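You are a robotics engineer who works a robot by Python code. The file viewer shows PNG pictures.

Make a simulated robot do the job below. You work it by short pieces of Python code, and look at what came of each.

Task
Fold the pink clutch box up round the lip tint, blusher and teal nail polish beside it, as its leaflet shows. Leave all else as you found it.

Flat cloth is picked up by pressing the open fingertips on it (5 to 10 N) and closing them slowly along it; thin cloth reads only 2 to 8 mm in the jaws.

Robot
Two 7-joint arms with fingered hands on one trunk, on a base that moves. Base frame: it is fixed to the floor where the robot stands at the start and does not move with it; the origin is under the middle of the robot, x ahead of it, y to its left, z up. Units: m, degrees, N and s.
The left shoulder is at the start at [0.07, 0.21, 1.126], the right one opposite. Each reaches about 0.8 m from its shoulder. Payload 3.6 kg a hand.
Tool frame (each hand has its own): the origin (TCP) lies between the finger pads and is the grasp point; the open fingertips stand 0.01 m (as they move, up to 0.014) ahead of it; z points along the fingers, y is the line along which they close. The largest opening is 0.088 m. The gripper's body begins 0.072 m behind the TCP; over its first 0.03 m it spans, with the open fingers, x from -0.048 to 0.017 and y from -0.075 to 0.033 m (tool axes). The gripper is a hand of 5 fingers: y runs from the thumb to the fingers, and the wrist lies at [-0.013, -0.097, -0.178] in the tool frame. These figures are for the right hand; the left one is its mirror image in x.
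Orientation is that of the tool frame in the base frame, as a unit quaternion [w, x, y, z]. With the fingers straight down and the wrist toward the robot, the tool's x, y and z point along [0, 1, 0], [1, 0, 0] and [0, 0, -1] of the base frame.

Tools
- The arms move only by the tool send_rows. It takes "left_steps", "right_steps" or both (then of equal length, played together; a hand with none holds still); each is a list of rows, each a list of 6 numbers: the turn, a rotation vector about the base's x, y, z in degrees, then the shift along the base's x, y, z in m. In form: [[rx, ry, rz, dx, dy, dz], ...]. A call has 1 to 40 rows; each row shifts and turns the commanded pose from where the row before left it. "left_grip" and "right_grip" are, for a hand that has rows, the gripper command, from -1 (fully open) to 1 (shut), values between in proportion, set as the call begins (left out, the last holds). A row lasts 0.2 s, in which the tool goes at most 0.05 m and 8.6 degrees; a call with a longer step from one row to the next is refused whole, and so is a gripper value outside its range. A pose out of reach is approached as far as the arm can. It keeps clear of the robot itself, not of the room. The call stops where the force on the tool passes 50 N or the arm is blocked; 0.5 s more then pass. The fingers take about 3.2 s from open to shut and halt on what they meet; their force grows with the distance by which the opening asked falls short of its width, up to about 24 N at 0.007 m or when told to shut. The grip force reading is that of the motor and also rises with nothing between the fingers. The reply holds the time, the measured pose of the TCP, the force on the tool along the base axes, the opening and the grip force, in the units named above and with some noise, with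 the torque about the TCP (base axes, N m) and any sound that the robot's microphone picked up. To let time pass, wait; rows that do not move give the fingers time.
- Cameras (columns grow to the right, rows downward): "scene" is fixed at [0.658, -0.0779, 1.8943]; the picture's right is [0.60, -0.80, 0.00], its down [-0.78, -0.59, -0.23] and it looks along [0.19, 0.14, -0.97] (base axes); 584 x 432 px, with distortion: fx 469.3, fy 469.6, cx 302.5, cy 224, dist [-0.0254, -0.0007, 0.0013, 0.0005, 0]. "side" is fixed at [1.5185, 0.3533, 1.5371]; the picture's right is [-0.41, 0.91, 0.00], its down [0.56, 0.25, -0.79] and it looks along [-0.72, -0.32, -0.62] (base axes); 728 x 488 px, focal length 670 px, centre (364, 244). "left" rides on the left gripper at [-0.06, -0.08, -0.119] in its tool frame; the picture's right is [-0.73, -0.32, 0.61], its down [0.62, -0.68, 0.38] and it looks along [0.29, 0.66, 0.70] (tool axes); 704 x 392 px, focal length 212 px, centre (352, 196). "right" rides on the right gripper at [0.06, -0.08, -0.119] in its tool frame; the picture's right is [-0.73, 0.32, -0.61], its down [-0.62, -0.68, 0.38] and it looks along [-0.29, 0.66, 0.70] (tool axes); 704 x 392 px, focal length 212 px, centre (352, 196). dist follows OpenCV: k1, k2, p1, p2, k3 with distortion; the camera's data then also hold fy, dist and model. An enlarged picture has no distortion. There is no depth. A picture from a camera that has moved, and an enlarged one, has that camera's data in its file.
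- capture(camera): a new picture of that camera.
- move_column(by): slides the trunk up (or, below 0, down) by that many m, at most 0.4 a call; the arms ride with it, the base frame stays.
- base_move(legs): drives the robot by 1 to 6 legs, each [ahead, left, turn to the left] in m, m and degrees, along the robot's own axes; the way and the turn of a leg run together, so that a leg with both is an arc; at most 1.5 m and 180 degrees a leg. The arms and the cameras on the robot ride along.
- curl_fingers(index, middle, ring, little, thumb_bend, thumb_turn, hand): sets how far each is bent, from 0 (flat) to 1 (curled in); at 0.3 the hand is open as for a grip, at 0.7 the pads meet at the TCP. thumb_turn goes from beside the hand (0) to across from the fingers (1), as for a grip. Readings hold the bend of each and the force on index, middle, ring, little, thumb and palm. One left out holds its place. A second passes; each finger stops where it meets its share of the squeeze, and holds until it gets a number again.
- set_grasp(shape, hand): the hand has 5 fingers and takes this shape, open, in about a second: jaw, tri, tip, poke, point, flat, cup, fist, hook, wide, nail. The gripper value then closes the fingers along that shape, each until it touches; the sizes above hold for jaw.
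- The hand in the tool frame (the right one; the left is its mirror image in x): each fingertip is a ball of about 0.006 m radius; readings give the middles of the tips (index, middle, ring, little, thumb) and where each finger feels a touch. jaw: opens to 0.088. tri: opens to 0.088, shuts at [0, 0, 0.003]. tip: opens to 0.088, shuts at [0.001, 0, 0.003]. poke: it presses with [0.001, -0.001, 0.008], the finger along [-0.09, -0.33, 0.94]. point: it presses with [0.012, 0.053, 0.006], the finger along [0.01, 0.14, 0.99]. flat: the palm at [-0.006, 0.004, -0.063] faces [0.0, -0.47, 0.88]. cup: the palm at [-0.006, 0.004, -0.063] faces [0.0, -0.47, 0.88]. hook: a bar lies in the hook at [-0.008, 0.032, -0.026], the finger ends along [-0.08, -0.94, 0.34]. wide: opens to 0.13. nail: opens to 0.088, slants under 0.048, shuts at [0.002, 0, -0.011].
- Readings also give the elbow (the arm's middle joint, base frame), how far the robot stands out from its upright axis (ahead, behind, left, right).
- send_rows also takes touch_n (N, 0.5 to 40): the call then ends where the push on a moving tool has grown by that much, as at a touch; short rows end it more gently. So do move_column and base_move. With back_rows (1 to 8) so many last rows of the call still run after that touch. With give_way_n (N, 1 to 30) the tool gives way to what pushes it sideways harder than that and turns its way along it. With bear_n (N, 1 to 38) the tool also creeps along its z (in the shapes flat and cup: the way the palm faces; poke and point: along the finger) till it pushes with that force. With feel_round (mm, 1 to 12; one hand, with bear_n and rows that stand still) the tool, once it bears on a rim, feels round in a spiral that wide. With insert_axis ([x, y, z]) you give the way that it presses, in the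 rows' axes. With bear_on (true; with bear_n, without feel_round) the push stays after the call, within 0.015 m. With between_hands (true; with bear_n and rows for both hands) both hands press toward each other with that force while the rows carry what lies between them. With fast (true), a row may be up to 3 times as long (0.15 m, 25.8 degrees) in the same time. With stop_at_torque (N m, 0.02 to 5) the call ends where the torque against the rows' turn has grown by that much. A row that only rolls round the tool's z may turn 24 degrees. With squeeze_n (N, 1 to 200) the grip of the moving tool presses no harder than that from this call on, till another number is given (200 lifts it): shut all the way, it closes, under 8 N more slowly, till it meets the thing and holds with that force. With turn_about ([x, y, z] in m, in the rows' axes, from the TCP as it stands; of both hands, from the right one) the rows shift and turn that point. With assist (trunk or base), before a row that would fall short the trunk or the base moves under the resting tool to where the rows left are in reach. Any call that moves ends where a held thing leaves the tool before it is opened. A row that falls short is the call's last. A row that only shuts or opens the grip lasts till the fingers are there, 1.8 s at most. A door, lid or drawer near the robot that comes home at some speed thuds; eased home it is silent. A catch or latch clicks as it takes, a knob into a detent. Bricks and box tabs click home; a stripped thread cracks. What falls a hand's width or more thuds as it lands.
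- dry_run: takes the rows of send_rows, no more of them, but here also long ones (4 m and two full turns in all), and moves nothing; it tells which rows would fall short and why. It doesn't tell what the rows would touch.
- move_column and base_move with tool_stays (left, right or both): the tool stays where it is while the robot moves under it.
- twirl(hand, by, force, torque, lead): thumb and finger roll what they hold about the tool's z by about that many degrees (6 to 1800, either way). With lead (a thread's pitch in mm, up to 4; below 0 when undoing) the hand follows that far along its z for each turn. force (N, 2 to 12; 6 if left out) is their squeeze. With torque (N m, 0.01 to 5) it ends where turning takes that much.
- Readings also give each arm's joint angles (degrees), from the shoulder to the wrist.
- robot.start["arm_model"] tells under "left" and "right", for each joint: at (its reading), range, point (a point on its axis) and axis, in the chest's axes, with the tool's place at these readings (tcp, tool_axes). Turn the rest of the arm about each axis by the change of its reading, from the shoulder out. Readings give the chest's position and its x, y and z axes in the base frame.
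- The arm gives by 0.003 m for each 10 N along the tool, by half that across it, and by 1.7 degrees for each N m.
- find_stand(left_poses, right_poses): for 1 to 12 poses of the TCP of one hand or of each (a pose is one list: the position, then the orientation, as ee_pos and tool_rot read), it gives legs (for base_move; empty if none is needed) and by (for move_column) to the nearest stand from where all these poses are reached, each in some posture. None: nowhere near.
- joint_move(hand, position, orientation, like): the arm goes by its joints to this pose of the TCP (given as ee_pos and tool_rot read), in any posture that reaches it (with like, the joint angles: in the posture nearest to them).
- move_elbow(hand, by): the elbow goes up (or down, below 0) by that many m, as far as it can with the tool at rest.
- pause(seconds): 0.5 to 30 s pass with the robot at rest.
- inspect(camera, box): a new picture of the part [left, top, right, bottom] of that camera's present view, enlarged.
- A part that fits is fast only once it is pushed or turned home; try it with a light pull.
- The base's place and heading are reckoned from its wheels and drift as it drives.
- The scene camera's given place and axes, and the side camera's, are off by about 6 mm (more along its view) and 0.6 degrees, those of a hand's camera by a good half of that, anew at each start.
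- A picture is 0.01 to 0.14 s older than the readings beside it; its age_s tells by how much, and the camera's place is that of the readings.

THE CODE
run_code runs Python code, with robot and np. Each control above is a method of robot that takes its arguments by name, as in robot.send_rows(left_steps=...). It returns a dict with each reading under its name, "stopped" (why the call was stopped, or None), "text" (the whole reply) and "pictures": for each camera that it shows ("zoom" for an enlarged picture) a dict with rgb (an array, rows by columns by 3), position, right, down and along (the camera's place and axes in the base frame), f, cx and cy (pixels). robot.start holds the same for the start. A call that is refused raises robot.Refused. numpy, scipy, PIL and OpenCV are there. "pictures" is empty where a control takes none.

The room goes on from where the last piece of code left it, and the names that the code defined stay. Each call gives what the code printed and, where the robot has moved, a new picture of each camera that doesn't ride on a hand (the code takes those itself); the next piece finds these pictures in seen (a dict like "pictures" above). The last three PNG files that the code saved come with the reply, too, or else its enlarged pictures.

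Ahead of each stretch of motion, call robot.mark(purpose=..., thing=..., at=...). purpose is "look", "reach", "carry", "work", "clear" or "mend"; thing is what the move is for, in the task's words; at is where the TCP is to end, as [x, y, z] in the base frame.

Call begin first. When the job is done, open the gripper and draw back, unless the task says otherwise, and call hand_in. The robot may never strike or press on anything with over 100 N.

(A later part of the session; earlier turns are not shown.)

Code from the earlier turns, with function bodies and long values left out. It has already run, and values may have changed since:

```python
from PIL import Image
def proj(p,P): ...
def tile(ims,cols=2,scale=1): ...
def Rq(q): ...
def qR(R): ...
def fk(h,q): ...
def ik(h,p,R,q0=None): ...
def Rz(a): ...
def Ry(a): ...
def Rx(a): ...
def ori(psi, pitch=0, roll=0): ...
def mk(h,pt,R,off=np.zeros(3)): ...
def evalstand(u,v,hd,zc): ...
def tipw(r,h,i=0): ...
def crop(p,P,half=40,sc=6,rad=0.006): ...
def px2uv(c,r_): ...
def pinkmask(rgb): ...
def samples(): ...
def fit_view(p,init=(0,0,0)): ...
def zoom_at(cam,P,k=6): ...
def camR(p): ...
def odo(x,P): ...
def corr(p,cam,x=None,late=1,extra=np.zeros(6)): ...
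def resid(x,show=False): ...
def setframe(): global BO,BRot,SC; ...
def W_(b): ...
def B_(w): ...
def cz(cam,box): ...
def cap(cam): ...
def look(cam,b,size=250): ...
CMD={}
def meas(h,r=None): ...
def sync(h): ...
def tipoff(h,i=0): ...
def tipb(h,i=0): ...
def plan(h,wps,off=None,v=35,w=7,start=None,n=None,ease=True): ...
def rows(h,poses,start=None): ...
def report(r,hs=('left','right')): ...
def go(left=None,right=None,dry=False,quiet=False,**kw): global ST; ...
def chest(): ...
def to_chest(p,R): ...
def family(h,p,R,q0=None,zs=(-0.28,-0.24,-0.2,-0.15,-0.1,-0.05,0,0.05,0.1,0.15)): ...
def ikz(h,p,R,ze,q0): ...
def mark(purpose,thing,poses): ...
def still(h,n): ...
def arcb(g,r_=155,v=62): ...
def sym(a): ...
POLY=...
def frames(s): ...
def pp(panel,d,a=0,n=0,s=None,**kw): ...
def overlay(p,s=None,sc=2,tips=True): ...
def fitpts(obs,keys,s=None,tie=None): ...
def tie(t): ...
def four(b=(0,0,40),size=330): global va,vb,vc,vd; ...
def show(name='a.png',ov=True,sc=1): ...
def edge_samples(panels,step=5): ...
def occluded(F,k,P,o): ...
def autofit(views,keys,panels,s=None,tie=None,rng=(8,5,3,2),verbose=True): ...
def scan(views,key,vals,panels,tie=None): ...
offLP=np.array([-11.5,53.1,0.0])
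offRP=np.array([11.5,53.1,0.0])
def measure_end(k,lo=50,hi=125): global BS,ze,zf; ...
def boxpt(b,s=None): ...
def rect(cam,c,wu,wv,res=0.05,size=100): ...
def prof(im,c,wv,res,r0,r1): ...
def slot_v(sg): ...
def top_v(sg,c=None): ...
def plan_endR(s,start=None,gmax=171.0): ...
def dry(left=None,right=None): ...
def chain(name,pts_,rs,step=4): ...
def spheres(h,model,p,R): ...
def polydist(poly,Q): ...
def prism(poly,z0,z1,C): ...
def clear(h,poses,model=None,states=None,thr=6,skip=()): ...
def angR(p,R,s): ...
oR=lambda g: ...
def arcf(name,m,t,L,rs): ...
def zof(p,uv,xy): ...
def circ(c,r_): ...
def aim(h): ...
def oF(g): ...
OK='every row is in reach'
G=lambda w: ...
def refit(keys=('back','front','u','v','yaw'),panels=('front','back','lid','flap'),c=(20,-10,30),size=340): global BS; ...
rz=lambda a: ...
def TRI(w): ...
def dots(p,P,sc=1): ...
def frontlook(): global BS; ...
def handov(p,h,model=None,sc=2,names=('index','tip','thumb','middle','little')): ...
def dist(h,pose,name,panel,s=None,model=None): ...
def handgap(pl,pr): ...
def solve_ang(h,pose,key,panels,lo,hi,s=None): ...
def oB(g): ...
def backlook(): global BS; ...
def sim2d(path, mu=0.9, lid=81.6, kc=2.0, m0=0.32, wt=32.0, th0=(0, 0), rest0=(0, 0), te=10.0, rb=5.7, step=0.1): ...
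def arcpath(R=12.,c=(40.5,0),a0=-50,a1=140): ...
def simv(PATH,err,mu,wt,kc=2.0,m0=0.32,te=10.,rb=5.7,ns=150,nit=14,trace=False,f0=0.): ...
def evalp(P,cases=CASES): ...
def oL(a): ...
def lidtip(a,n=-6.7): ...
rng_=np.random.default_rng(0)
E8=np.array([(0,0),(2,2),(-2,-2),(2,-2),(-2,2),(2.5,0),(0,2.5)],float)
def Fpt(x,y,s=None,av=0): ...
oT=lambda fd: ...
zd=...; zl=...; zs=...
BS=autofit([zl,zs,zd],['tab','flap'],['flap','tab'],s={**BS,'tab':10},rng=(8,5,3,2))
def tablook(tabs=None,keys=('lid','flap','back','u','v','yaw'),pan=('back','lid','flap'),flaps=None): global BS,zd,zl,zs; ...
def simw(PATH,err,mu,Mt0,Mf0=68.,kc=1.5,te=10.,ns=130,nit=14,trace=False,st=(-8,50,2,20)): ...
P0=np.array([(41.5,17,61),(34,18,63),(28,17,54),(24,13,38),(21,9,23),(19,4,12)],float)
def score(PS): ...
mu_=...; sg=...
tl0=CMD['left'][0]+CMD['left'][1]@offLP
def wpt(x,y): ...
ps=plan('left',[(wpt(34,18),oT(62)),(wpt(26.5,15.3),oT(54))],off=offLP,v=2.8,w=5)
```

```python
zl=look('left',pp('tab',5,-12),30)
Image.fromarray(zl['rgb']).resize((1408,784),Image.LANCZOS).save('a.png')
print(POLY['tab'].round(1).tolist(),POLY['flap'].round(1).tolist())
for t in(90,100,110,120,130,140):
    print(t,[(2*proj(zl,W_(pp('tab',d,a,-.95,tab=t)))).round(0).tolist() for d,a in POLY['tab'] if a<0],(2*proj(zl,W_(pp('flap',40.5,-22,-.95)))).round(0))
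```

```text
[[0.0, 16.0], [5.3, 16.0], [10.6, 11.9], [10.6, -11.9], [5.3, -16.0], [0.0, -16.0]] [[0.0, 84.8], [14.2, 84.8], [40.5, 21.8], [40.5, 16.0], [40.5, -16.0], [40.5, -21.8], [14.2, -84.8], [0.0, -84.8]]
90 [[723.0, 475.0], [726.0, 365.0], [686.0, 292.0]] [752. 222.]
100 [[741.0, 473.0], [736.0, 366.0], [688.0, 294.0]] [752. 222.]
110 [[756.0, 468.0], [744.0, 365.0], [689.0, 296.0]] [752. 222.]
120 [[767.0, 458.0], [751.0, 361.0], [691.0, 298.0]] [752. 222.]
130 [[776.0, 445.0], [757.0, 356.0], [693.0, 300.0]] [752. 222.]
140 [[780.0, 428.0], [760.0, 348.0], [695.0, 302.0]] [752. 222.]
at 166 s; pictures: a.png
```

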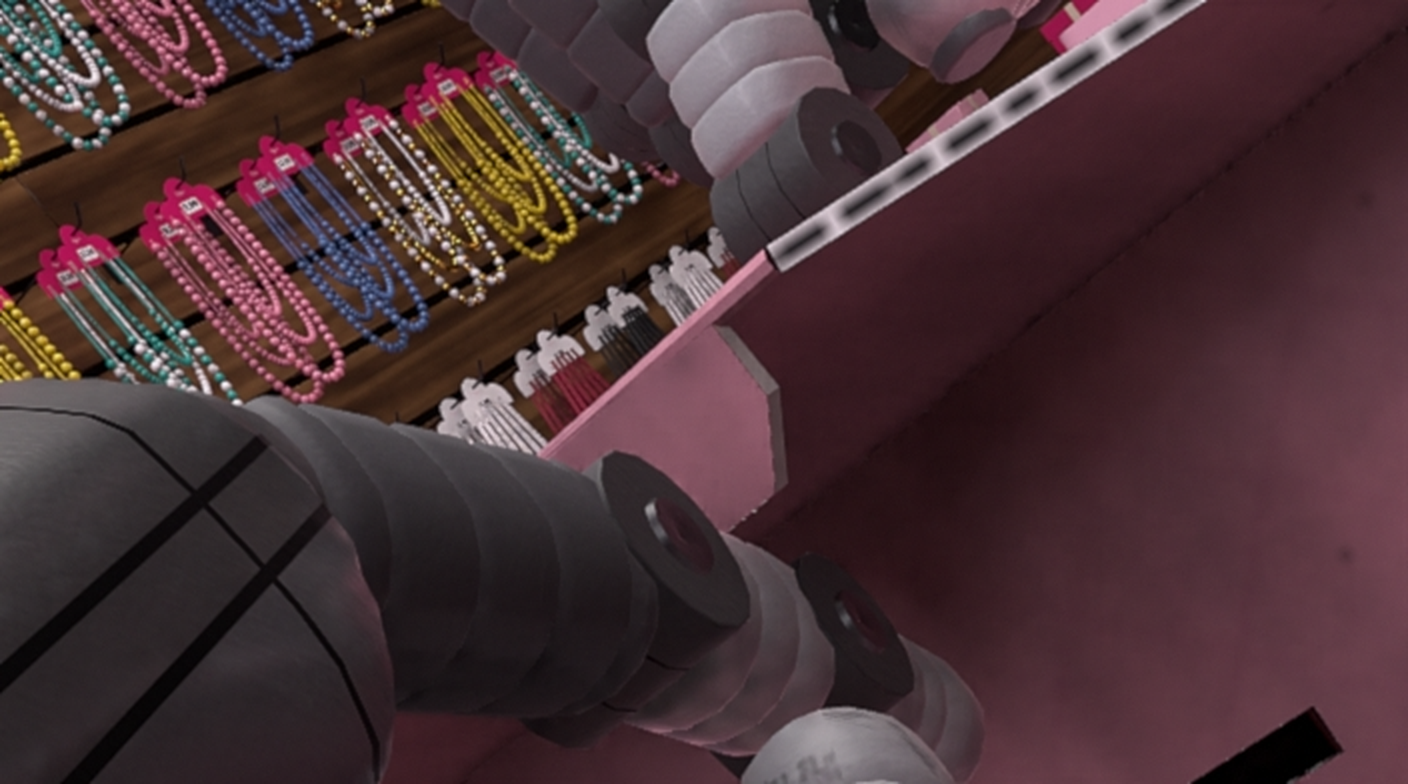

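```python
p0,R0_=CMD['left']
ps=[(p0+np.array([a,0,-b]),R0_) for a,b in((1.5,1.2),(4.5,2.4),(7.5,2.9),(10,2.9),(11,2.8))]
def tabang(z=None):
    z=z or look('left',pp('tab',5,-12),30); Image.fromarray(z['rgb']).resize((1408,784),Image.LANCZOS).save('c.png'); return z
def tabtable(z,ts):
    for t in ts:
        q=[2*proj(z,W_(pp('tab',d,a,-.95,tab=t))) for d,a in((0,-16),(5.3,-16),(10.6,-11.9))]; print(t,q[0].round(0),(q[1]-q[0]).round(0),(q[2]-q[0]).round(0))
if dry(left=ps)==OK:
    mark('work','tab of the flap',ps)
    r=go(left=ps)
    tablook(np.arange(90,178,2.)); z=tabang(); tabtable(z,range(110,180,10))
```

```text
stopped: None | time: 168.0 | left_touch: [[-0.0125, 0.0517, -0.0374], -, -, -, -] | right_still pressing with: 10 | right_touch: [[0.0129, 0.0554, 0.0042], -, -, -, -]
  left tcp [-80.2 -18.1  36. ] tip [-37.2 -13.2  67.8] err [-1.6  1.2 -3.2] 0.2deg F [-3.39 -0.43 -2.  ] ff [3.9, 0.0, 0.0, 0.0, 0.1, 0.0] w 0.0802 q [ 15  59 -45 109 129 -27 -78] elb [-440. -272.  203.]
  right tcp [ 45.6 -13.3  91.3] tip [ -8.8 -10.9  92.5] err [-0.4  0.8 -2.4] 1.0deg F [ 2.26 -0.53 10.4 ] ff [10.3, 0.0, 0.0, 0.0, 0.1, 0.0] w 0.0 q [ 119   14 -146  108   13    7   90] elb [ 308. -138.  491.]
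n {(0, 'back'): 32, (0, 'lid'): 18, (0, 'flap'): 32, (1, 'back'): 24, (1, 'lid'): 12, (1, 'flap'): 20, (2, 'lid'): 1} med res 0.20
{'u': 4.2, 'v': -12.3, 'yaw': 0.9, 'tb': 0, 'tf': 0, 'endL': 88.6, 'endR': 90.8, 'front': 98.4, 'back': 100.4, 'lid': 81.3, 'flap': -19.3, 'tab': 108.0}
tab scan 106.0
F [-20.7 -12.7  87.8] T [-59.3 -13.3 100. ] tip [-59.6 -13.3  89.4] L [-37.2 -13.2  67.8] R [ -8.8 -10.9  92.5]
110 [682. 294.] [60. 71.] [ 75. 177.]
120 [684. 297.] [66. 64.] [ 86. 163.]
130 [686. 298.] [69. 56.] [ 92. 145.]
140 [688. 300.] [70. 46.] [ 94. 125.]
150 [690. 301.] [69. 34.] [ 92. 103.]
160 [693. 302.] [66. 22.] [87. 79.]
170 [695. 303.] [62.  9.] [77. 54.]
at 168 s; pictures: scene, side, a.png, b.png, c.png
```

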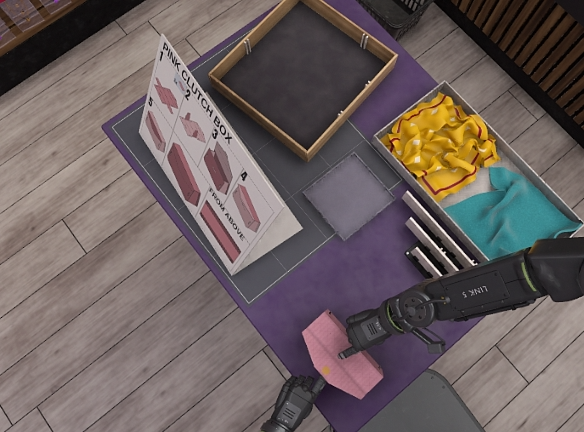

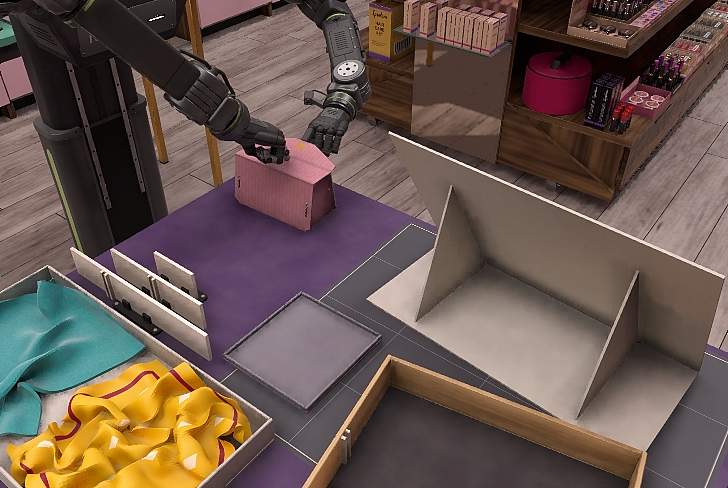

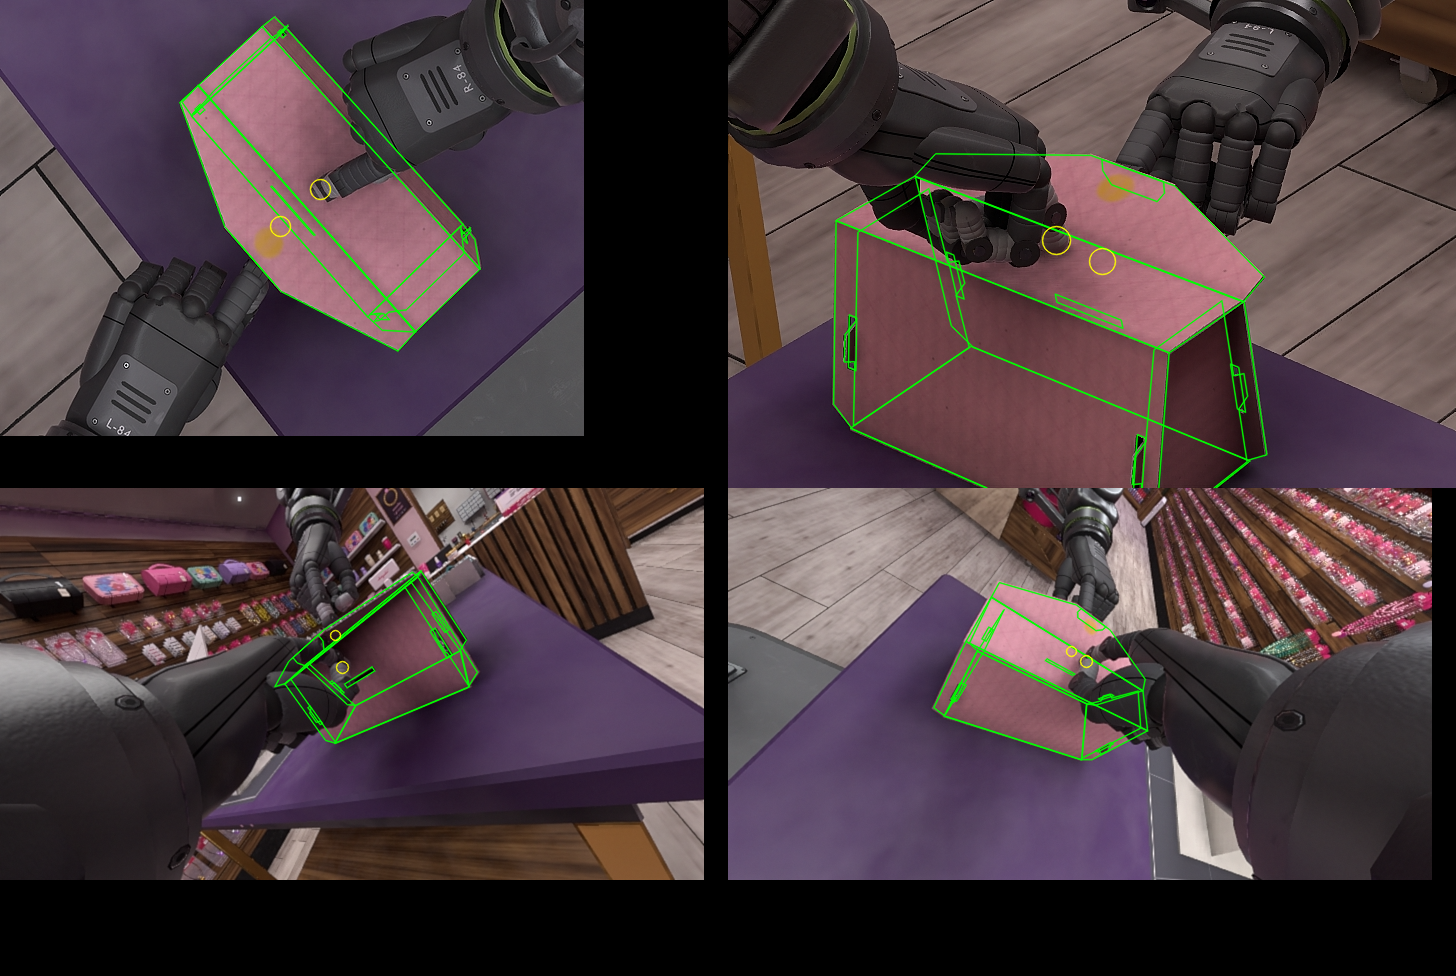

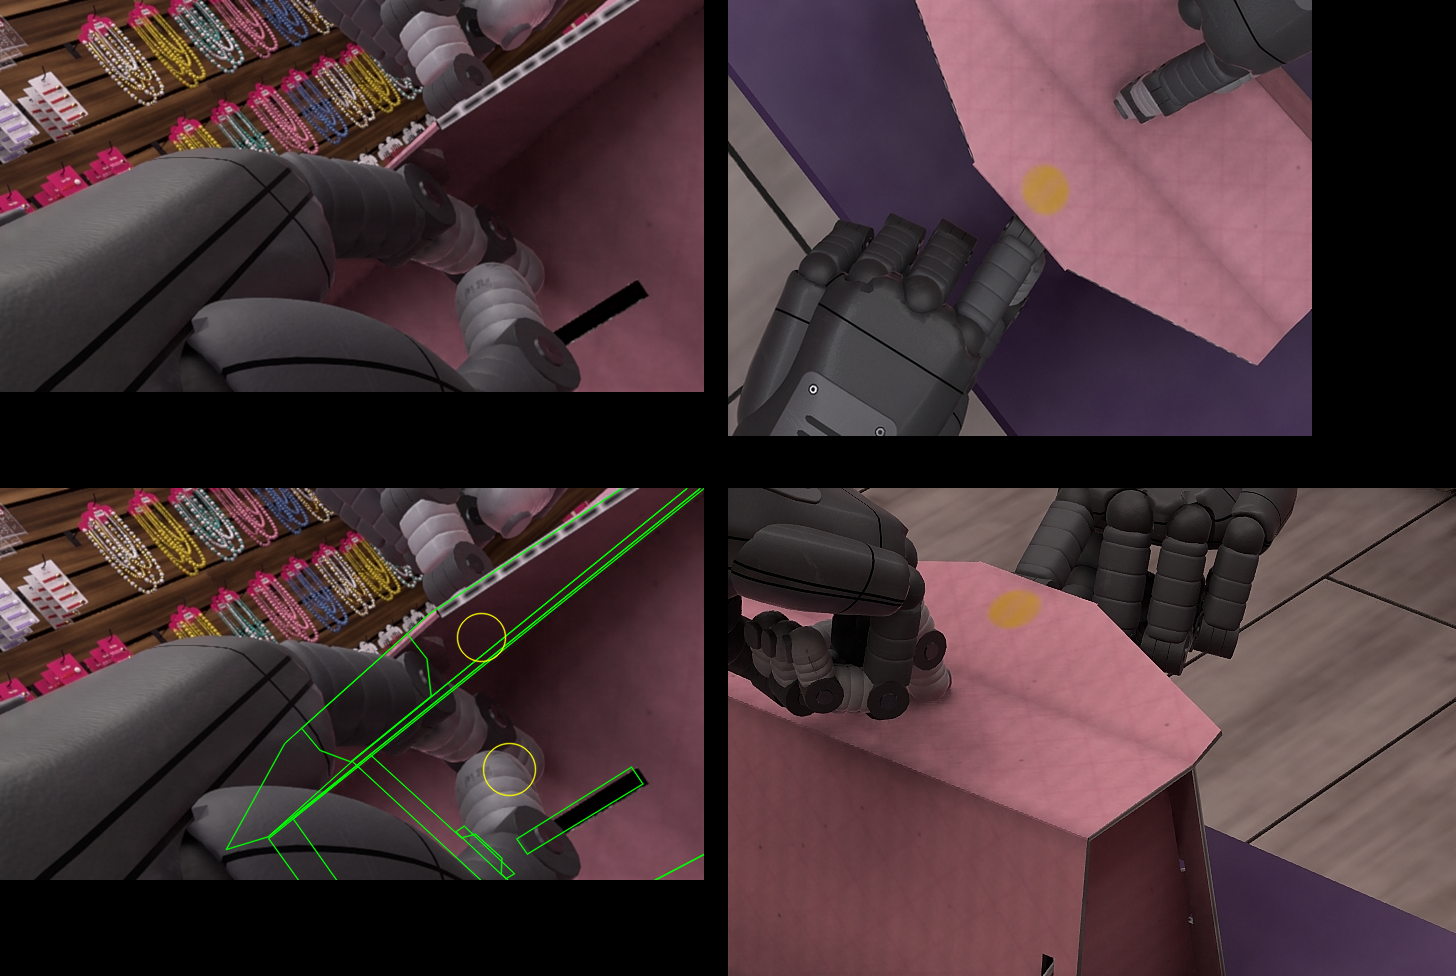

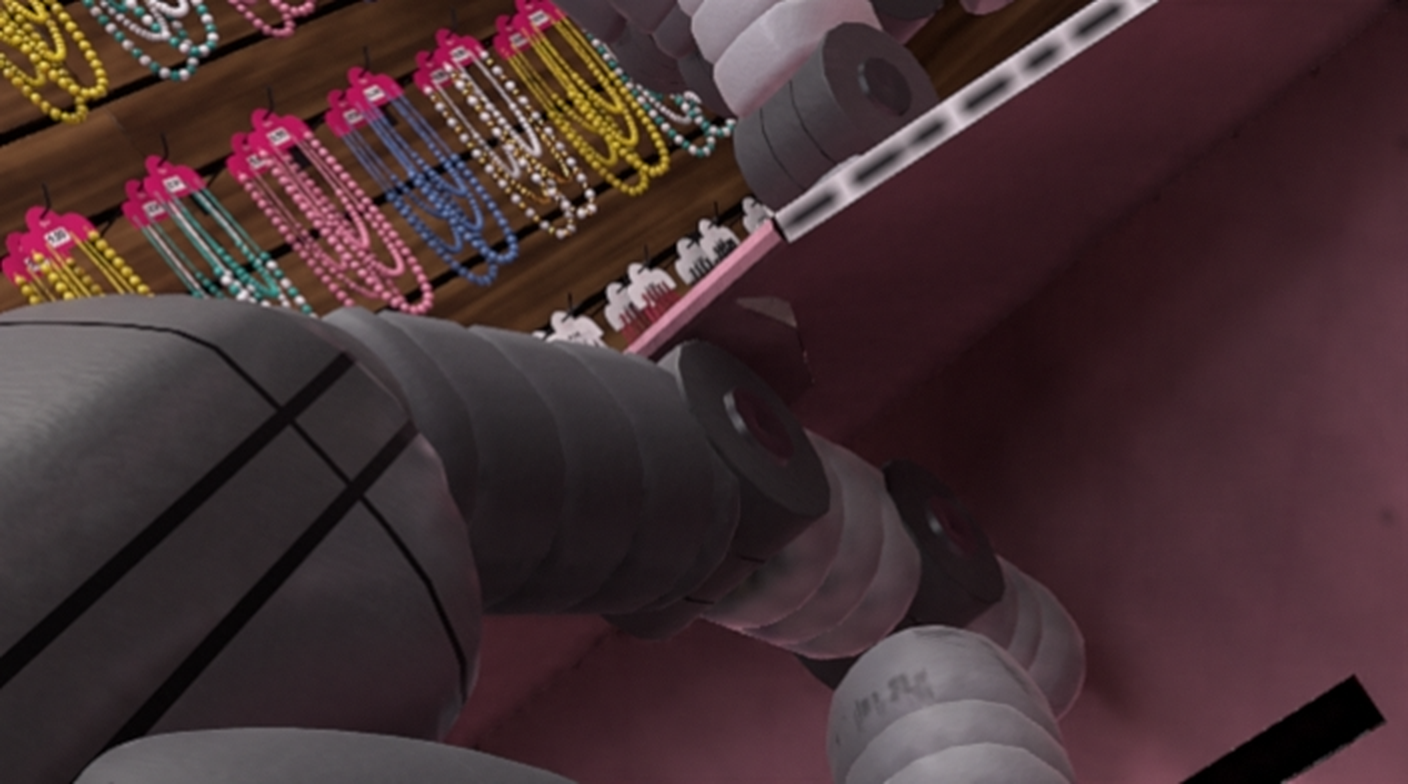

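```python
tl0=CMD['left'][0]+CMD['left'][1]@offLP; eL=np.array([-1.5,1.1,-2.8])
p0,R0_=CMD['left']
ps=[(p0+np.array([a,0,b]),R0_) for a,b in((1.5,0),(2.8,0))]
SR={**BS,'flap':-5,'tab':85}
ps+=plan('left',[(tl0+[-10,0,-3],None),(Fpt(46,21)-eL,oT(58)),(Fpt(58,8)-eL,oT(61)),(Fpt(54,-11)-eL,oT(64)),(pp('flap',36,0,-14,s=SR)-eL,oT(66))],off=offLP,v=9,start=ps[-1])
print(len(ps),clear('left',ps[6:],states=[SR]*30,thr=6),handgap(ps,[meas('right')]))
if dry(left=ps)==OK:
    mark('reach','flap of the pink clutch box',ps)
    r=go(left=ps)
    BS.update(flap=-5,tab=85)
    tablook(np.arange(50,130,2.),flaps=np.arange(-25,10,1.)); z=tabang(); tabtable(z,range(60,120,10))
```

```text
14 {('tip', 'tab'): (3.0, 0), ('index', 'tab'): (5.7, 0)} (np.float64(20.3), 1)
stopped: None | time: 172.1 | right_still pressing with: 10 | right_touch: [[0.0117, 0.055, 0.0042], -, -, -, -]
  left tcp [-104.8  -19.6   82.8] tip [-56.4 -12.6 104.6] err [-1.2  1.2 -1.8] 0.4deg F [ 0.34 -0.13  1.1 ] ff [0.1, 0.0, 0.0, 0.1, 0.0, 0.1] w 0.0802 q [ 32  70 -55 119 107 -28 -46] elb [-464. -258.  266.]
  right tcp [ 45.1 -13.3  91.4] tip [ -9.2 -10.9  92.6] err [-0.8  0.9 -2.3] 1.0deg F [-0.24 -0.77  9.7 ] ff [10.2, 0.0, 0.0, 0.0, 0.0, 0.0] w 0.0 q [ 119   14 -146  108   13    7   90] elb [ 308. -138.  491.]
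flap scan -10.0
n {(0, 'back'): 32, (0, 'lid'): 18, (0, 'flap'): 32, (1, 'back'): 25, (1, 'lid'): 12, (1, 'flap'): 20, (2, 'back'): 3, (2, 'lid'): 8, (2, 'flap'): 14} med res 0.25
{'u': 3.8, 'v': -12.2, 'yaw': 1.0, 'tb': 0, 'tf': 0, 'endL': 88.6, 'endR': 90.8, 'front': 98.4, 'back': 100.5, 'lid': 81.3, 'flap': -7.8, 'tab': 85}
tab scan 80.0
F [-21.2 -12.6  87.7] T [-61.5 -13.3  91.9] tip [-64.4 -13.4  81.7] L [-56.4 -12.6 104.6] R [ -9.2 -10.9  92.6]
60 [701. 308.] [32. 70.] [ 17. 164.]
70 [702. 310.] [38. 67.] [ 29. 158.]
80 [703. 312.] [43. 63.] [ 39. 149.]
90 [704. 314.] [46. 56.] [ 46. 135.]
100 [706. 316.] [48. 48.] [ 49. 119.]
110 [707. 317.] [49. 39.] [ 51. 100.]
at 172 s; pictures: scene, side, a.png, b.png, c.png
```

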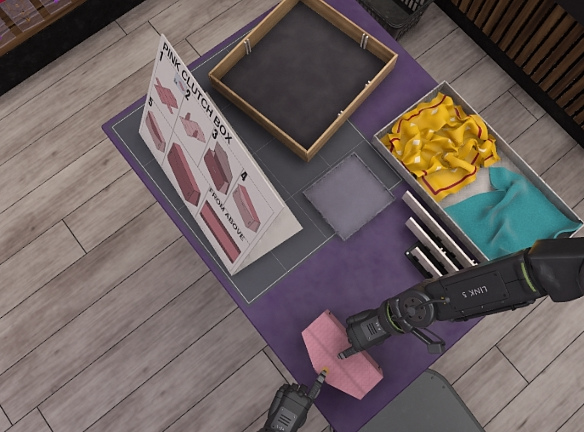

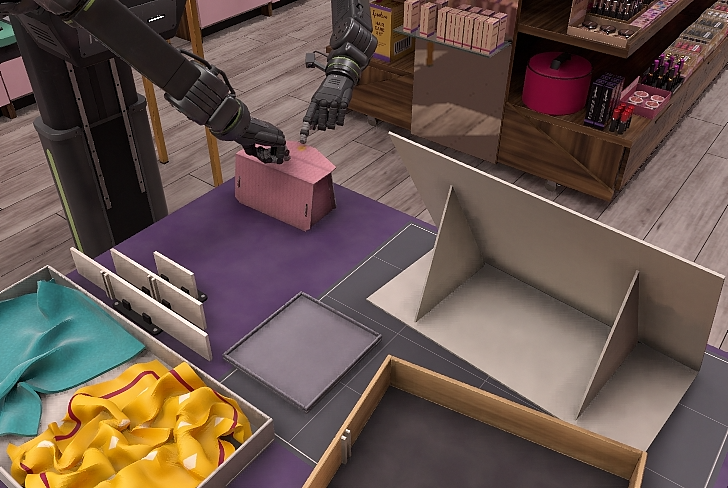

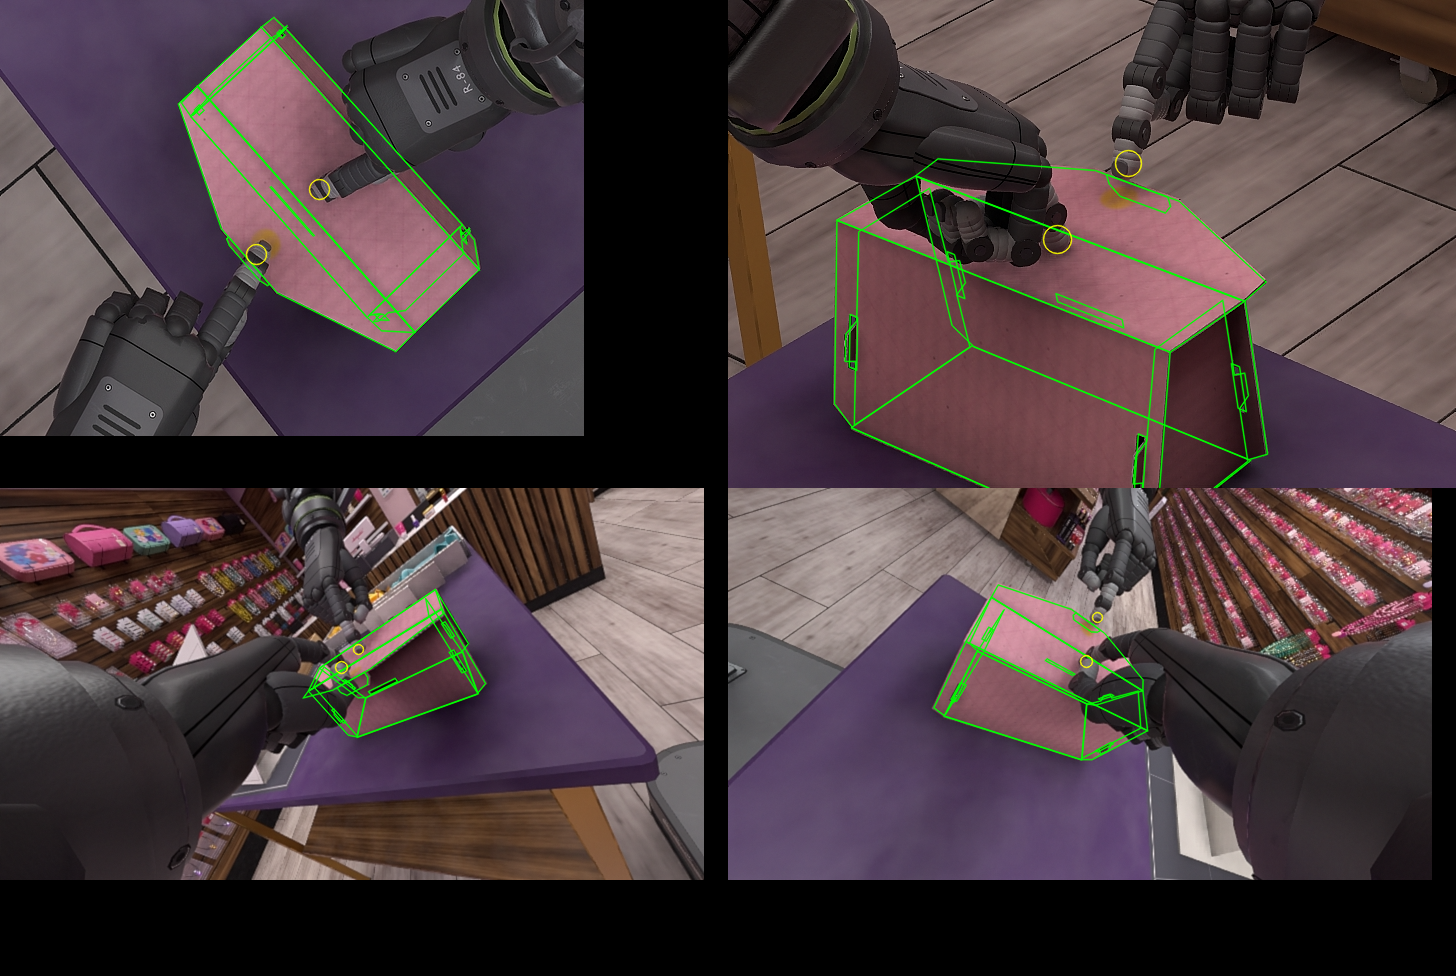

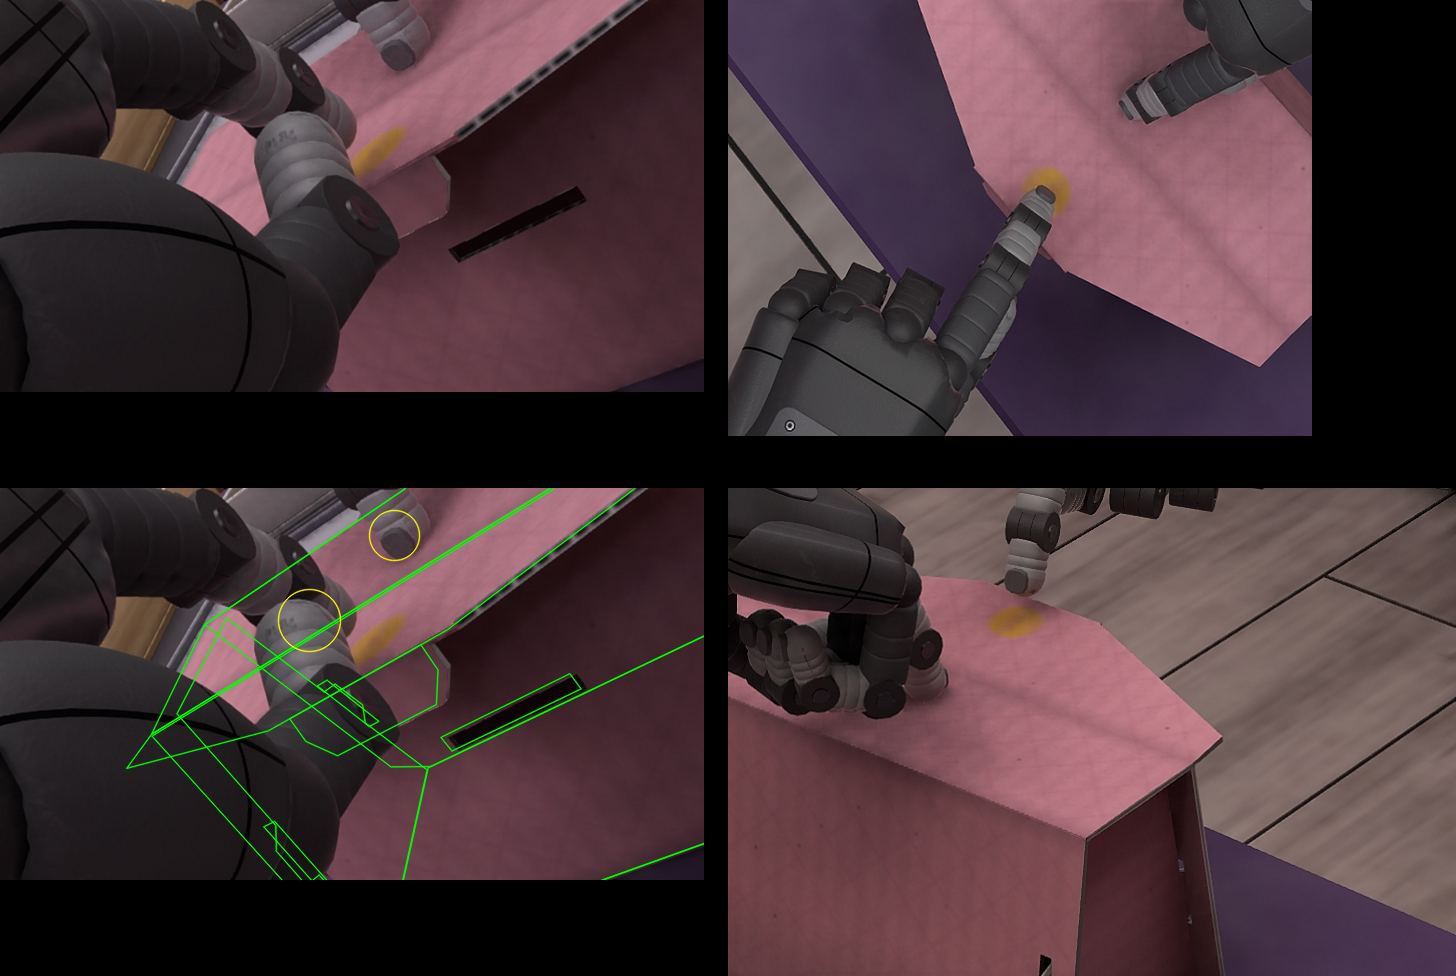

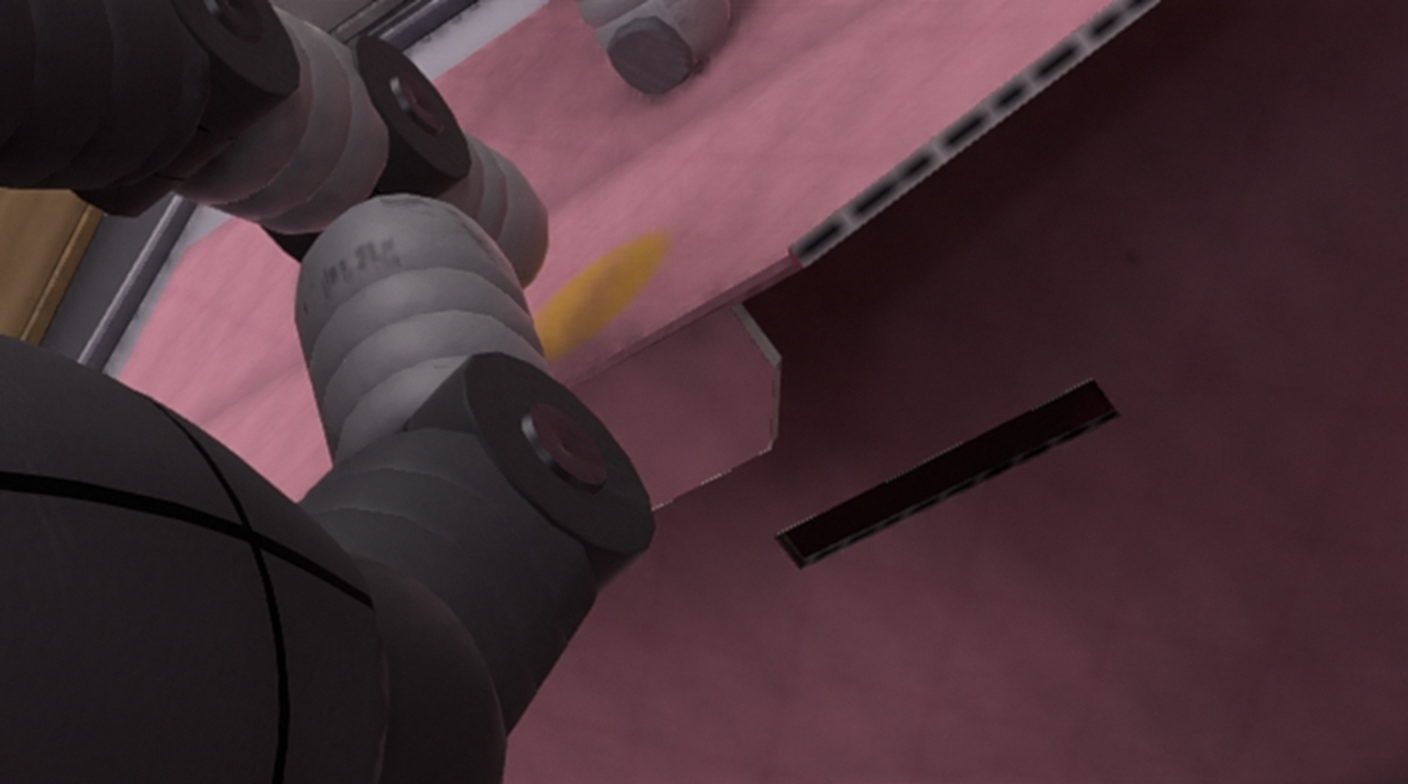

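```python
CMD['right']=(np.array([CMD['right'][0][0],CMD['right'][0][1],meas('right')[0][2]-3.0]),CMD['right'][1])
tr_=CMD['right'][0]+CMD['right'][1]@offRP; Bk=pp('back',89.7); print(tr_,Bk)
eL=np.array([-1.3,1.2,-2.2])
pl=plan('left',[(pp('flap',36.5,0,-6.7,flap=-5)-eL,None)],off=offLP,n=3)
Rr=CMD['right'][1]
pr=still('right',2)+[(np.array([tr_[0],tr_[1],z])-Rr@offRP,Rr) for z in(94,101)]
pr+=plan('right',[(np.array([8,tr_[1],104.]),None),(np.array([Bk[0]+1,Bk[1]-0.5,102.]),None),(np.array([Bk[0]+2.3,Bk[1]-0.5,97.5]),None)],off=offRP,n=5,start=pr[-1])
if dry(left=pl,right=pr)==OK:
    mark('reach','back edge of the pink clutch box',pr)
    r=go(left=pl,right=pr)
    tablook(); print(pp('back',89.7))
    tile([look('scene',Bk,50),look('side',Bk,50)]).save('b.png')
```

```text
[ -8.3243 -11.5376  88.759 ] [ 25.4755 -11.8659  89.1599]
stopped: None | time: 175.1 | left_touch: [[-0.0108, 0.051, 0.0034], -, -, -, -]
  left tcp [-105.8  -19.1   74.7] tip [-57.  -13.5  98. ] err [-0.6  1.8 -1.9] 0.4deg F [-0.54  0.6   0.9 ] ff [0.8, 0.1, 0.0, 0.0, 0.0, 0.1] w 0.0802 q [ 31  70 -55 118 108 -28 -48] elb [-466. -258.  267.]
  right tcp [ 82.9 -14.8  96.2] tip [ 29.1 -13.3  96.2] err [ 0.9  0.1 -0.9] 0.2deg F [-0.1  -0.94 -1.  ] ff [0.1, 0.1, 0.0, 0.0, 0.0, 0.0] w 0.0806 q [ 120   21 -147  110  -10    9  107] elb [ 343. -151.  485.]
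n {(0, 'back'): 32, (0, 'lid'): 18, (0, 'flap'): 32, (1, 'back'): 21, (1, 'lid'): 9, (1, 'flap'): 27, (2, 'back'): 2, (2, 'lid'): 8, (2, 'flap'): 17} med res 0.25
{'u': 4.9, 'v': -12.7, 'yaw': 0.4, 'tb': 0, 'tf': 0, 'endL': 88.6, 'endR': 90.8, 'front': 98.4, 'back': 100.2, 'lid': 79.7, 'flap': -3.4, 'tab': 80.0}
F [-19.8 -12.9  89.3] T [-60.2 -13.1  91.8] tip [-62.7 -13.1  81.5] L [-57.  -13.5  98. ] R [ 29.1 -13.3  96.2]
[ 26.9451 -12.5665  89.2188]
at 175 s; pictures: scene, side, a.png, b.png
```

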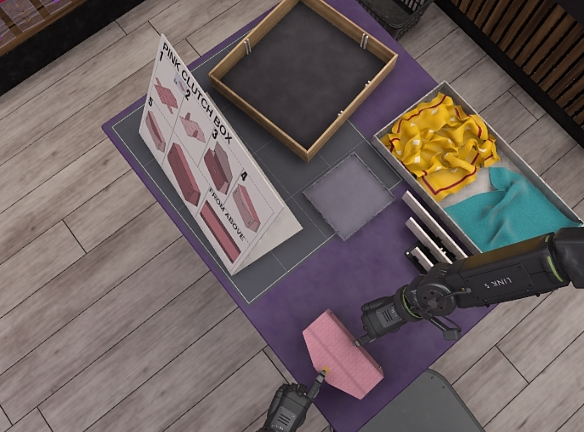

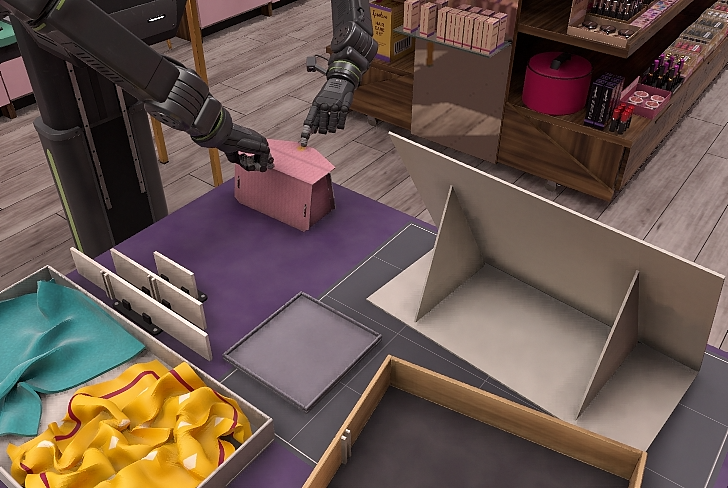

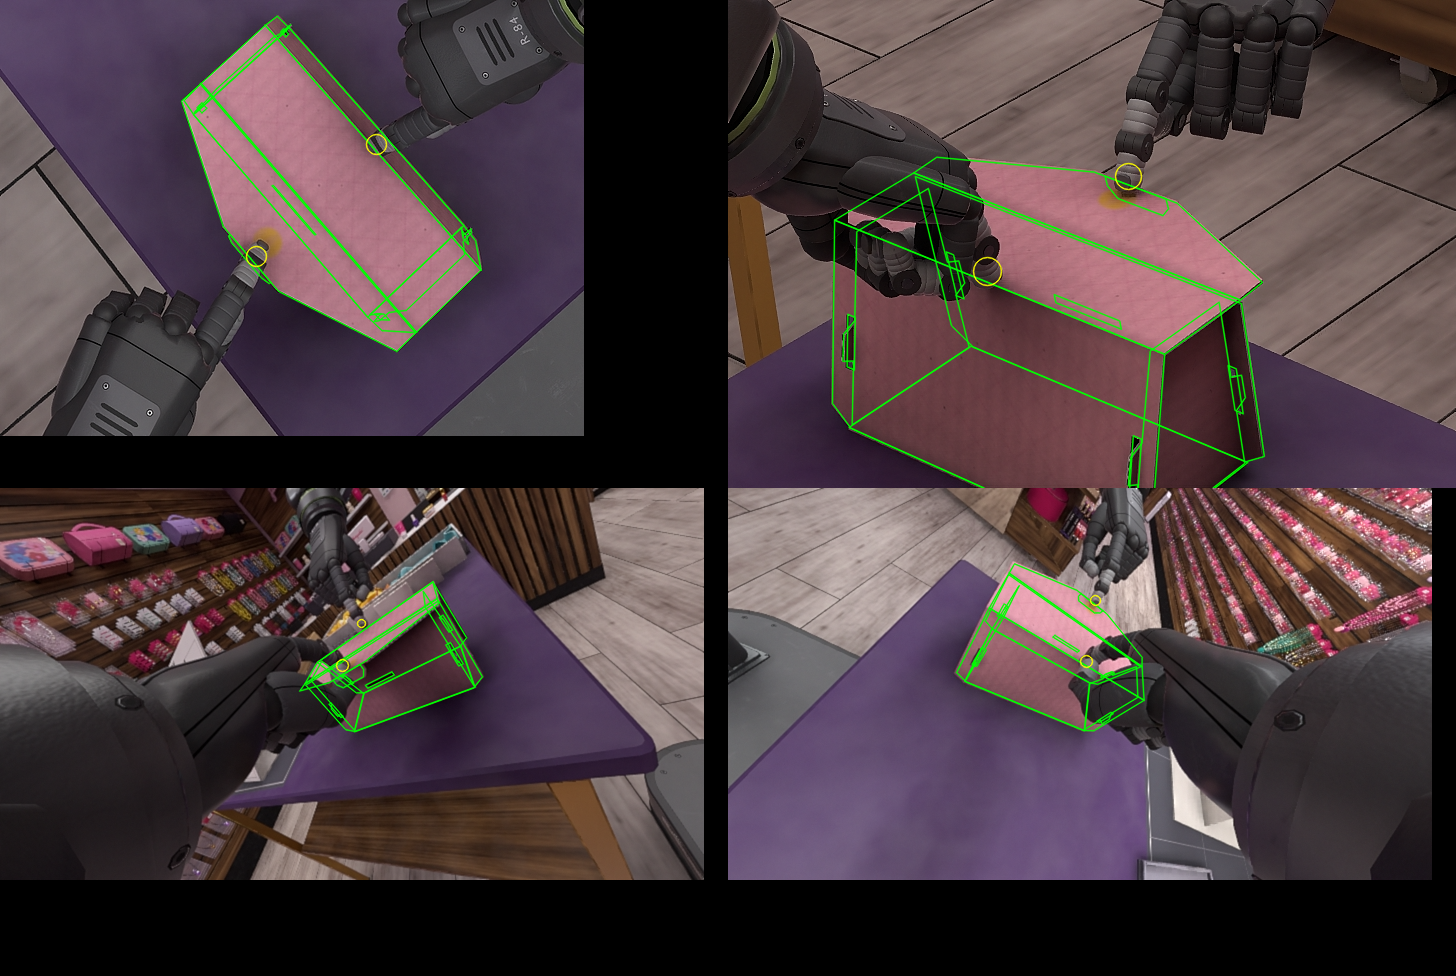

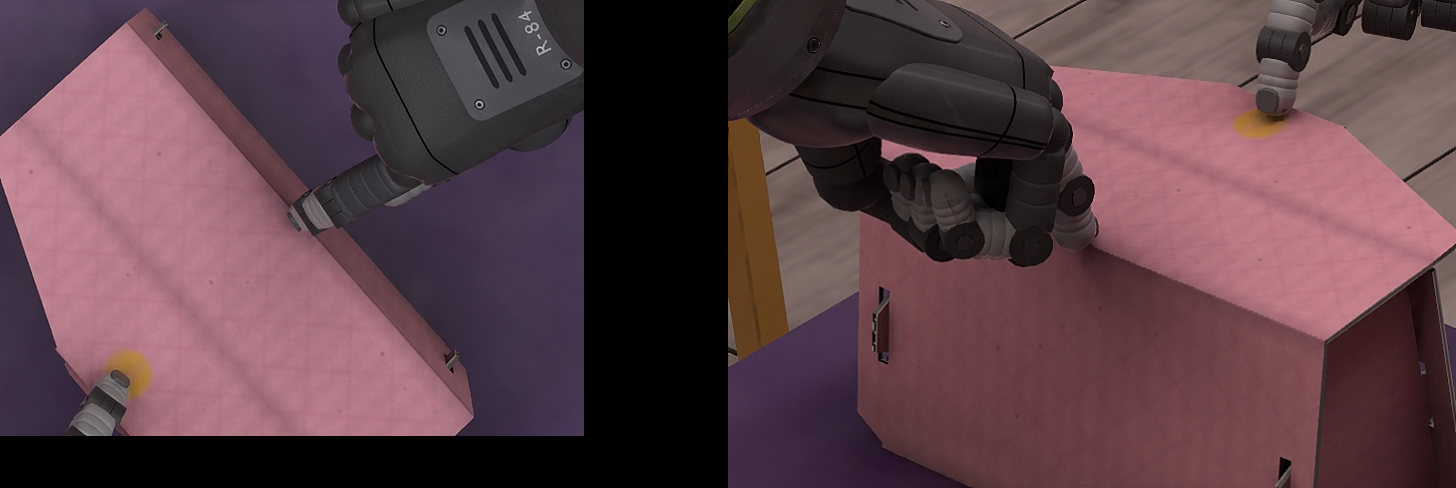

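```python
ps=still('right',3); mark('work','back edge of the pink clutch box',ps)
r=go(right=ps,bear_n=8,bear_on=True,insert_axis=[0,0,-1])
def fpos(phi,rise,d):   # phi: flap's slope below level, rise: F above its lowest place
    lid=81.4-np.degrees(rise/46.7); return pp('flap',d,0,-6.7,lid=lid,flap=phi+180-BS['back']-lid)
eL=np.array([-1.5,1.3,-2.2])
seq=[(-2,1,37.6),(3,0,37.3),(11,0,36.8),(20,0,36.2),(29,0,35.6),(38,0,35),(46,0.3,34.5),(52,2,34.1),(56.5,3.8,33.8),(59,4.8,33.6)]
ps=[]
for phi,ri,d in seq:
    R_=oT(66-20*(phi+3.5)/62.5); ps.append((fpos(phi,ri,d)-eL-R_@offLP,R_))
print(clear('left',ps[-1:],states=[{**BS,'lid':75.5,'flap':63.3}],thr=12))
if dry(left=ps)==OK:
    mark('work','flap of the pink clutch box',ps)
    r=go(left=ps)
    BS.update(lid=76,flap=63,tab=82)
    tablook(flaps=np.arange(40,80,1.),keys=('lid','flap','back','u','v','yaw')); z=tabang()
```

```text
stopped: None | time: 175.9 | left_touch: [[-0.0111, 0.0503, 0.0051], -, -, -, -] | right_still pressing with: 8 | right_touch: [[0.0135, 0.058, 0.0043], -, -, -, -]
  left tcp [-104.8  -19.6   75.8] tip [-56.7 -13.2  97.6] err [ 0.4  1.3 -0.8] 0.4deg F [-0.37  0.42  0.81] ff [0.7, 0.0, 0.1, 0.0, 0.0, 0.1] w 0.0 q [ 31  70 -55 118 108 -28 -48] elb [-466. -258.  263.]
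  right tcp [ 83.5 -16.   92.9] tip [ 28.8 -13.7  93.6] err [ 1.5 -1.1 -4.2] 0.5deg F [ 1.39 -0.16  3.13] ff [7.0, 0.0, 0.0, 0.0, 0.0, 0.0] w 0.0806 q [ 118   21 -146  110  -10    9  107] elb [ 346. -147.  483.]
{('tip', 'flap'): (-0.2, 0), ('index', 'flap'): (11.8, 0), ('tip', 'tab'): (5.1, 0), ('tip', 'front'): (11.2, 0)}
stopped: None | time: 178.5 | left_touch: [[-0.015, 0.0557, 0.0061], -, -, -, -] | right_still pressing with: 8 | right_touch: [[0.0127, 0.0578, 0.0037], -, -, -, -]
  left tcp [-82.9 -17.3  31.6] tip [-46.4 -12.4  67.6] err [-2.8  1.2 -0.3] 0.4deg F [-4.13  0.64  1.7 ] ff [4.2, 0.0, 0.0, 0.1, 0.0, 0.0] w 0.0808 q [  7  53 -35 103 139 -34 -93] elb [-426. -295.  171.]
  right tcp [ 83.  -16.   92.7] tip [ 29.  -13.1  93.4] err [-0.5 -0.  -0.2] 0.3deg F [ 2.74 -0.84  9.1 ] ff [8.7, 0.0, 0.1, 0.1, 0.0, 0.0] w 0.0 q [ 118   22 -146  110  -10    9  106] elb [ 348. -152.  482.]
flap scan 56.0
n {(0, 'back'): 32, (0, 'lid'): 18, (0, 'flap'): 30, (1, 'back'): 23, (1, 'lid'): 9, (1, 'flap'): 1, (2, 'back'): 1, (2, 'lid'): 2, (2, 'flap'): 15} med res 0.22
{'u': 4.6, 'v': -12.7, 'yaw': 0.4, 'tb': 0, 'tf': 0, 'endL': 88.6, 'endR': 90.8, 'front': 98.4, 'back': 100.5, 'lid': 81.9, 'flap': 53.1, 'tab': 82}
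F [-20.3 -12.9  87.2] T [-43.2 -13.1  53.8] tip [-35.4 -13.   46.7] L [-46.4 -12.4  67.6] R [ 29.  -13.1  93.4]
at 179 s; pictures: scene, side, a.png, b.png, c.png
```

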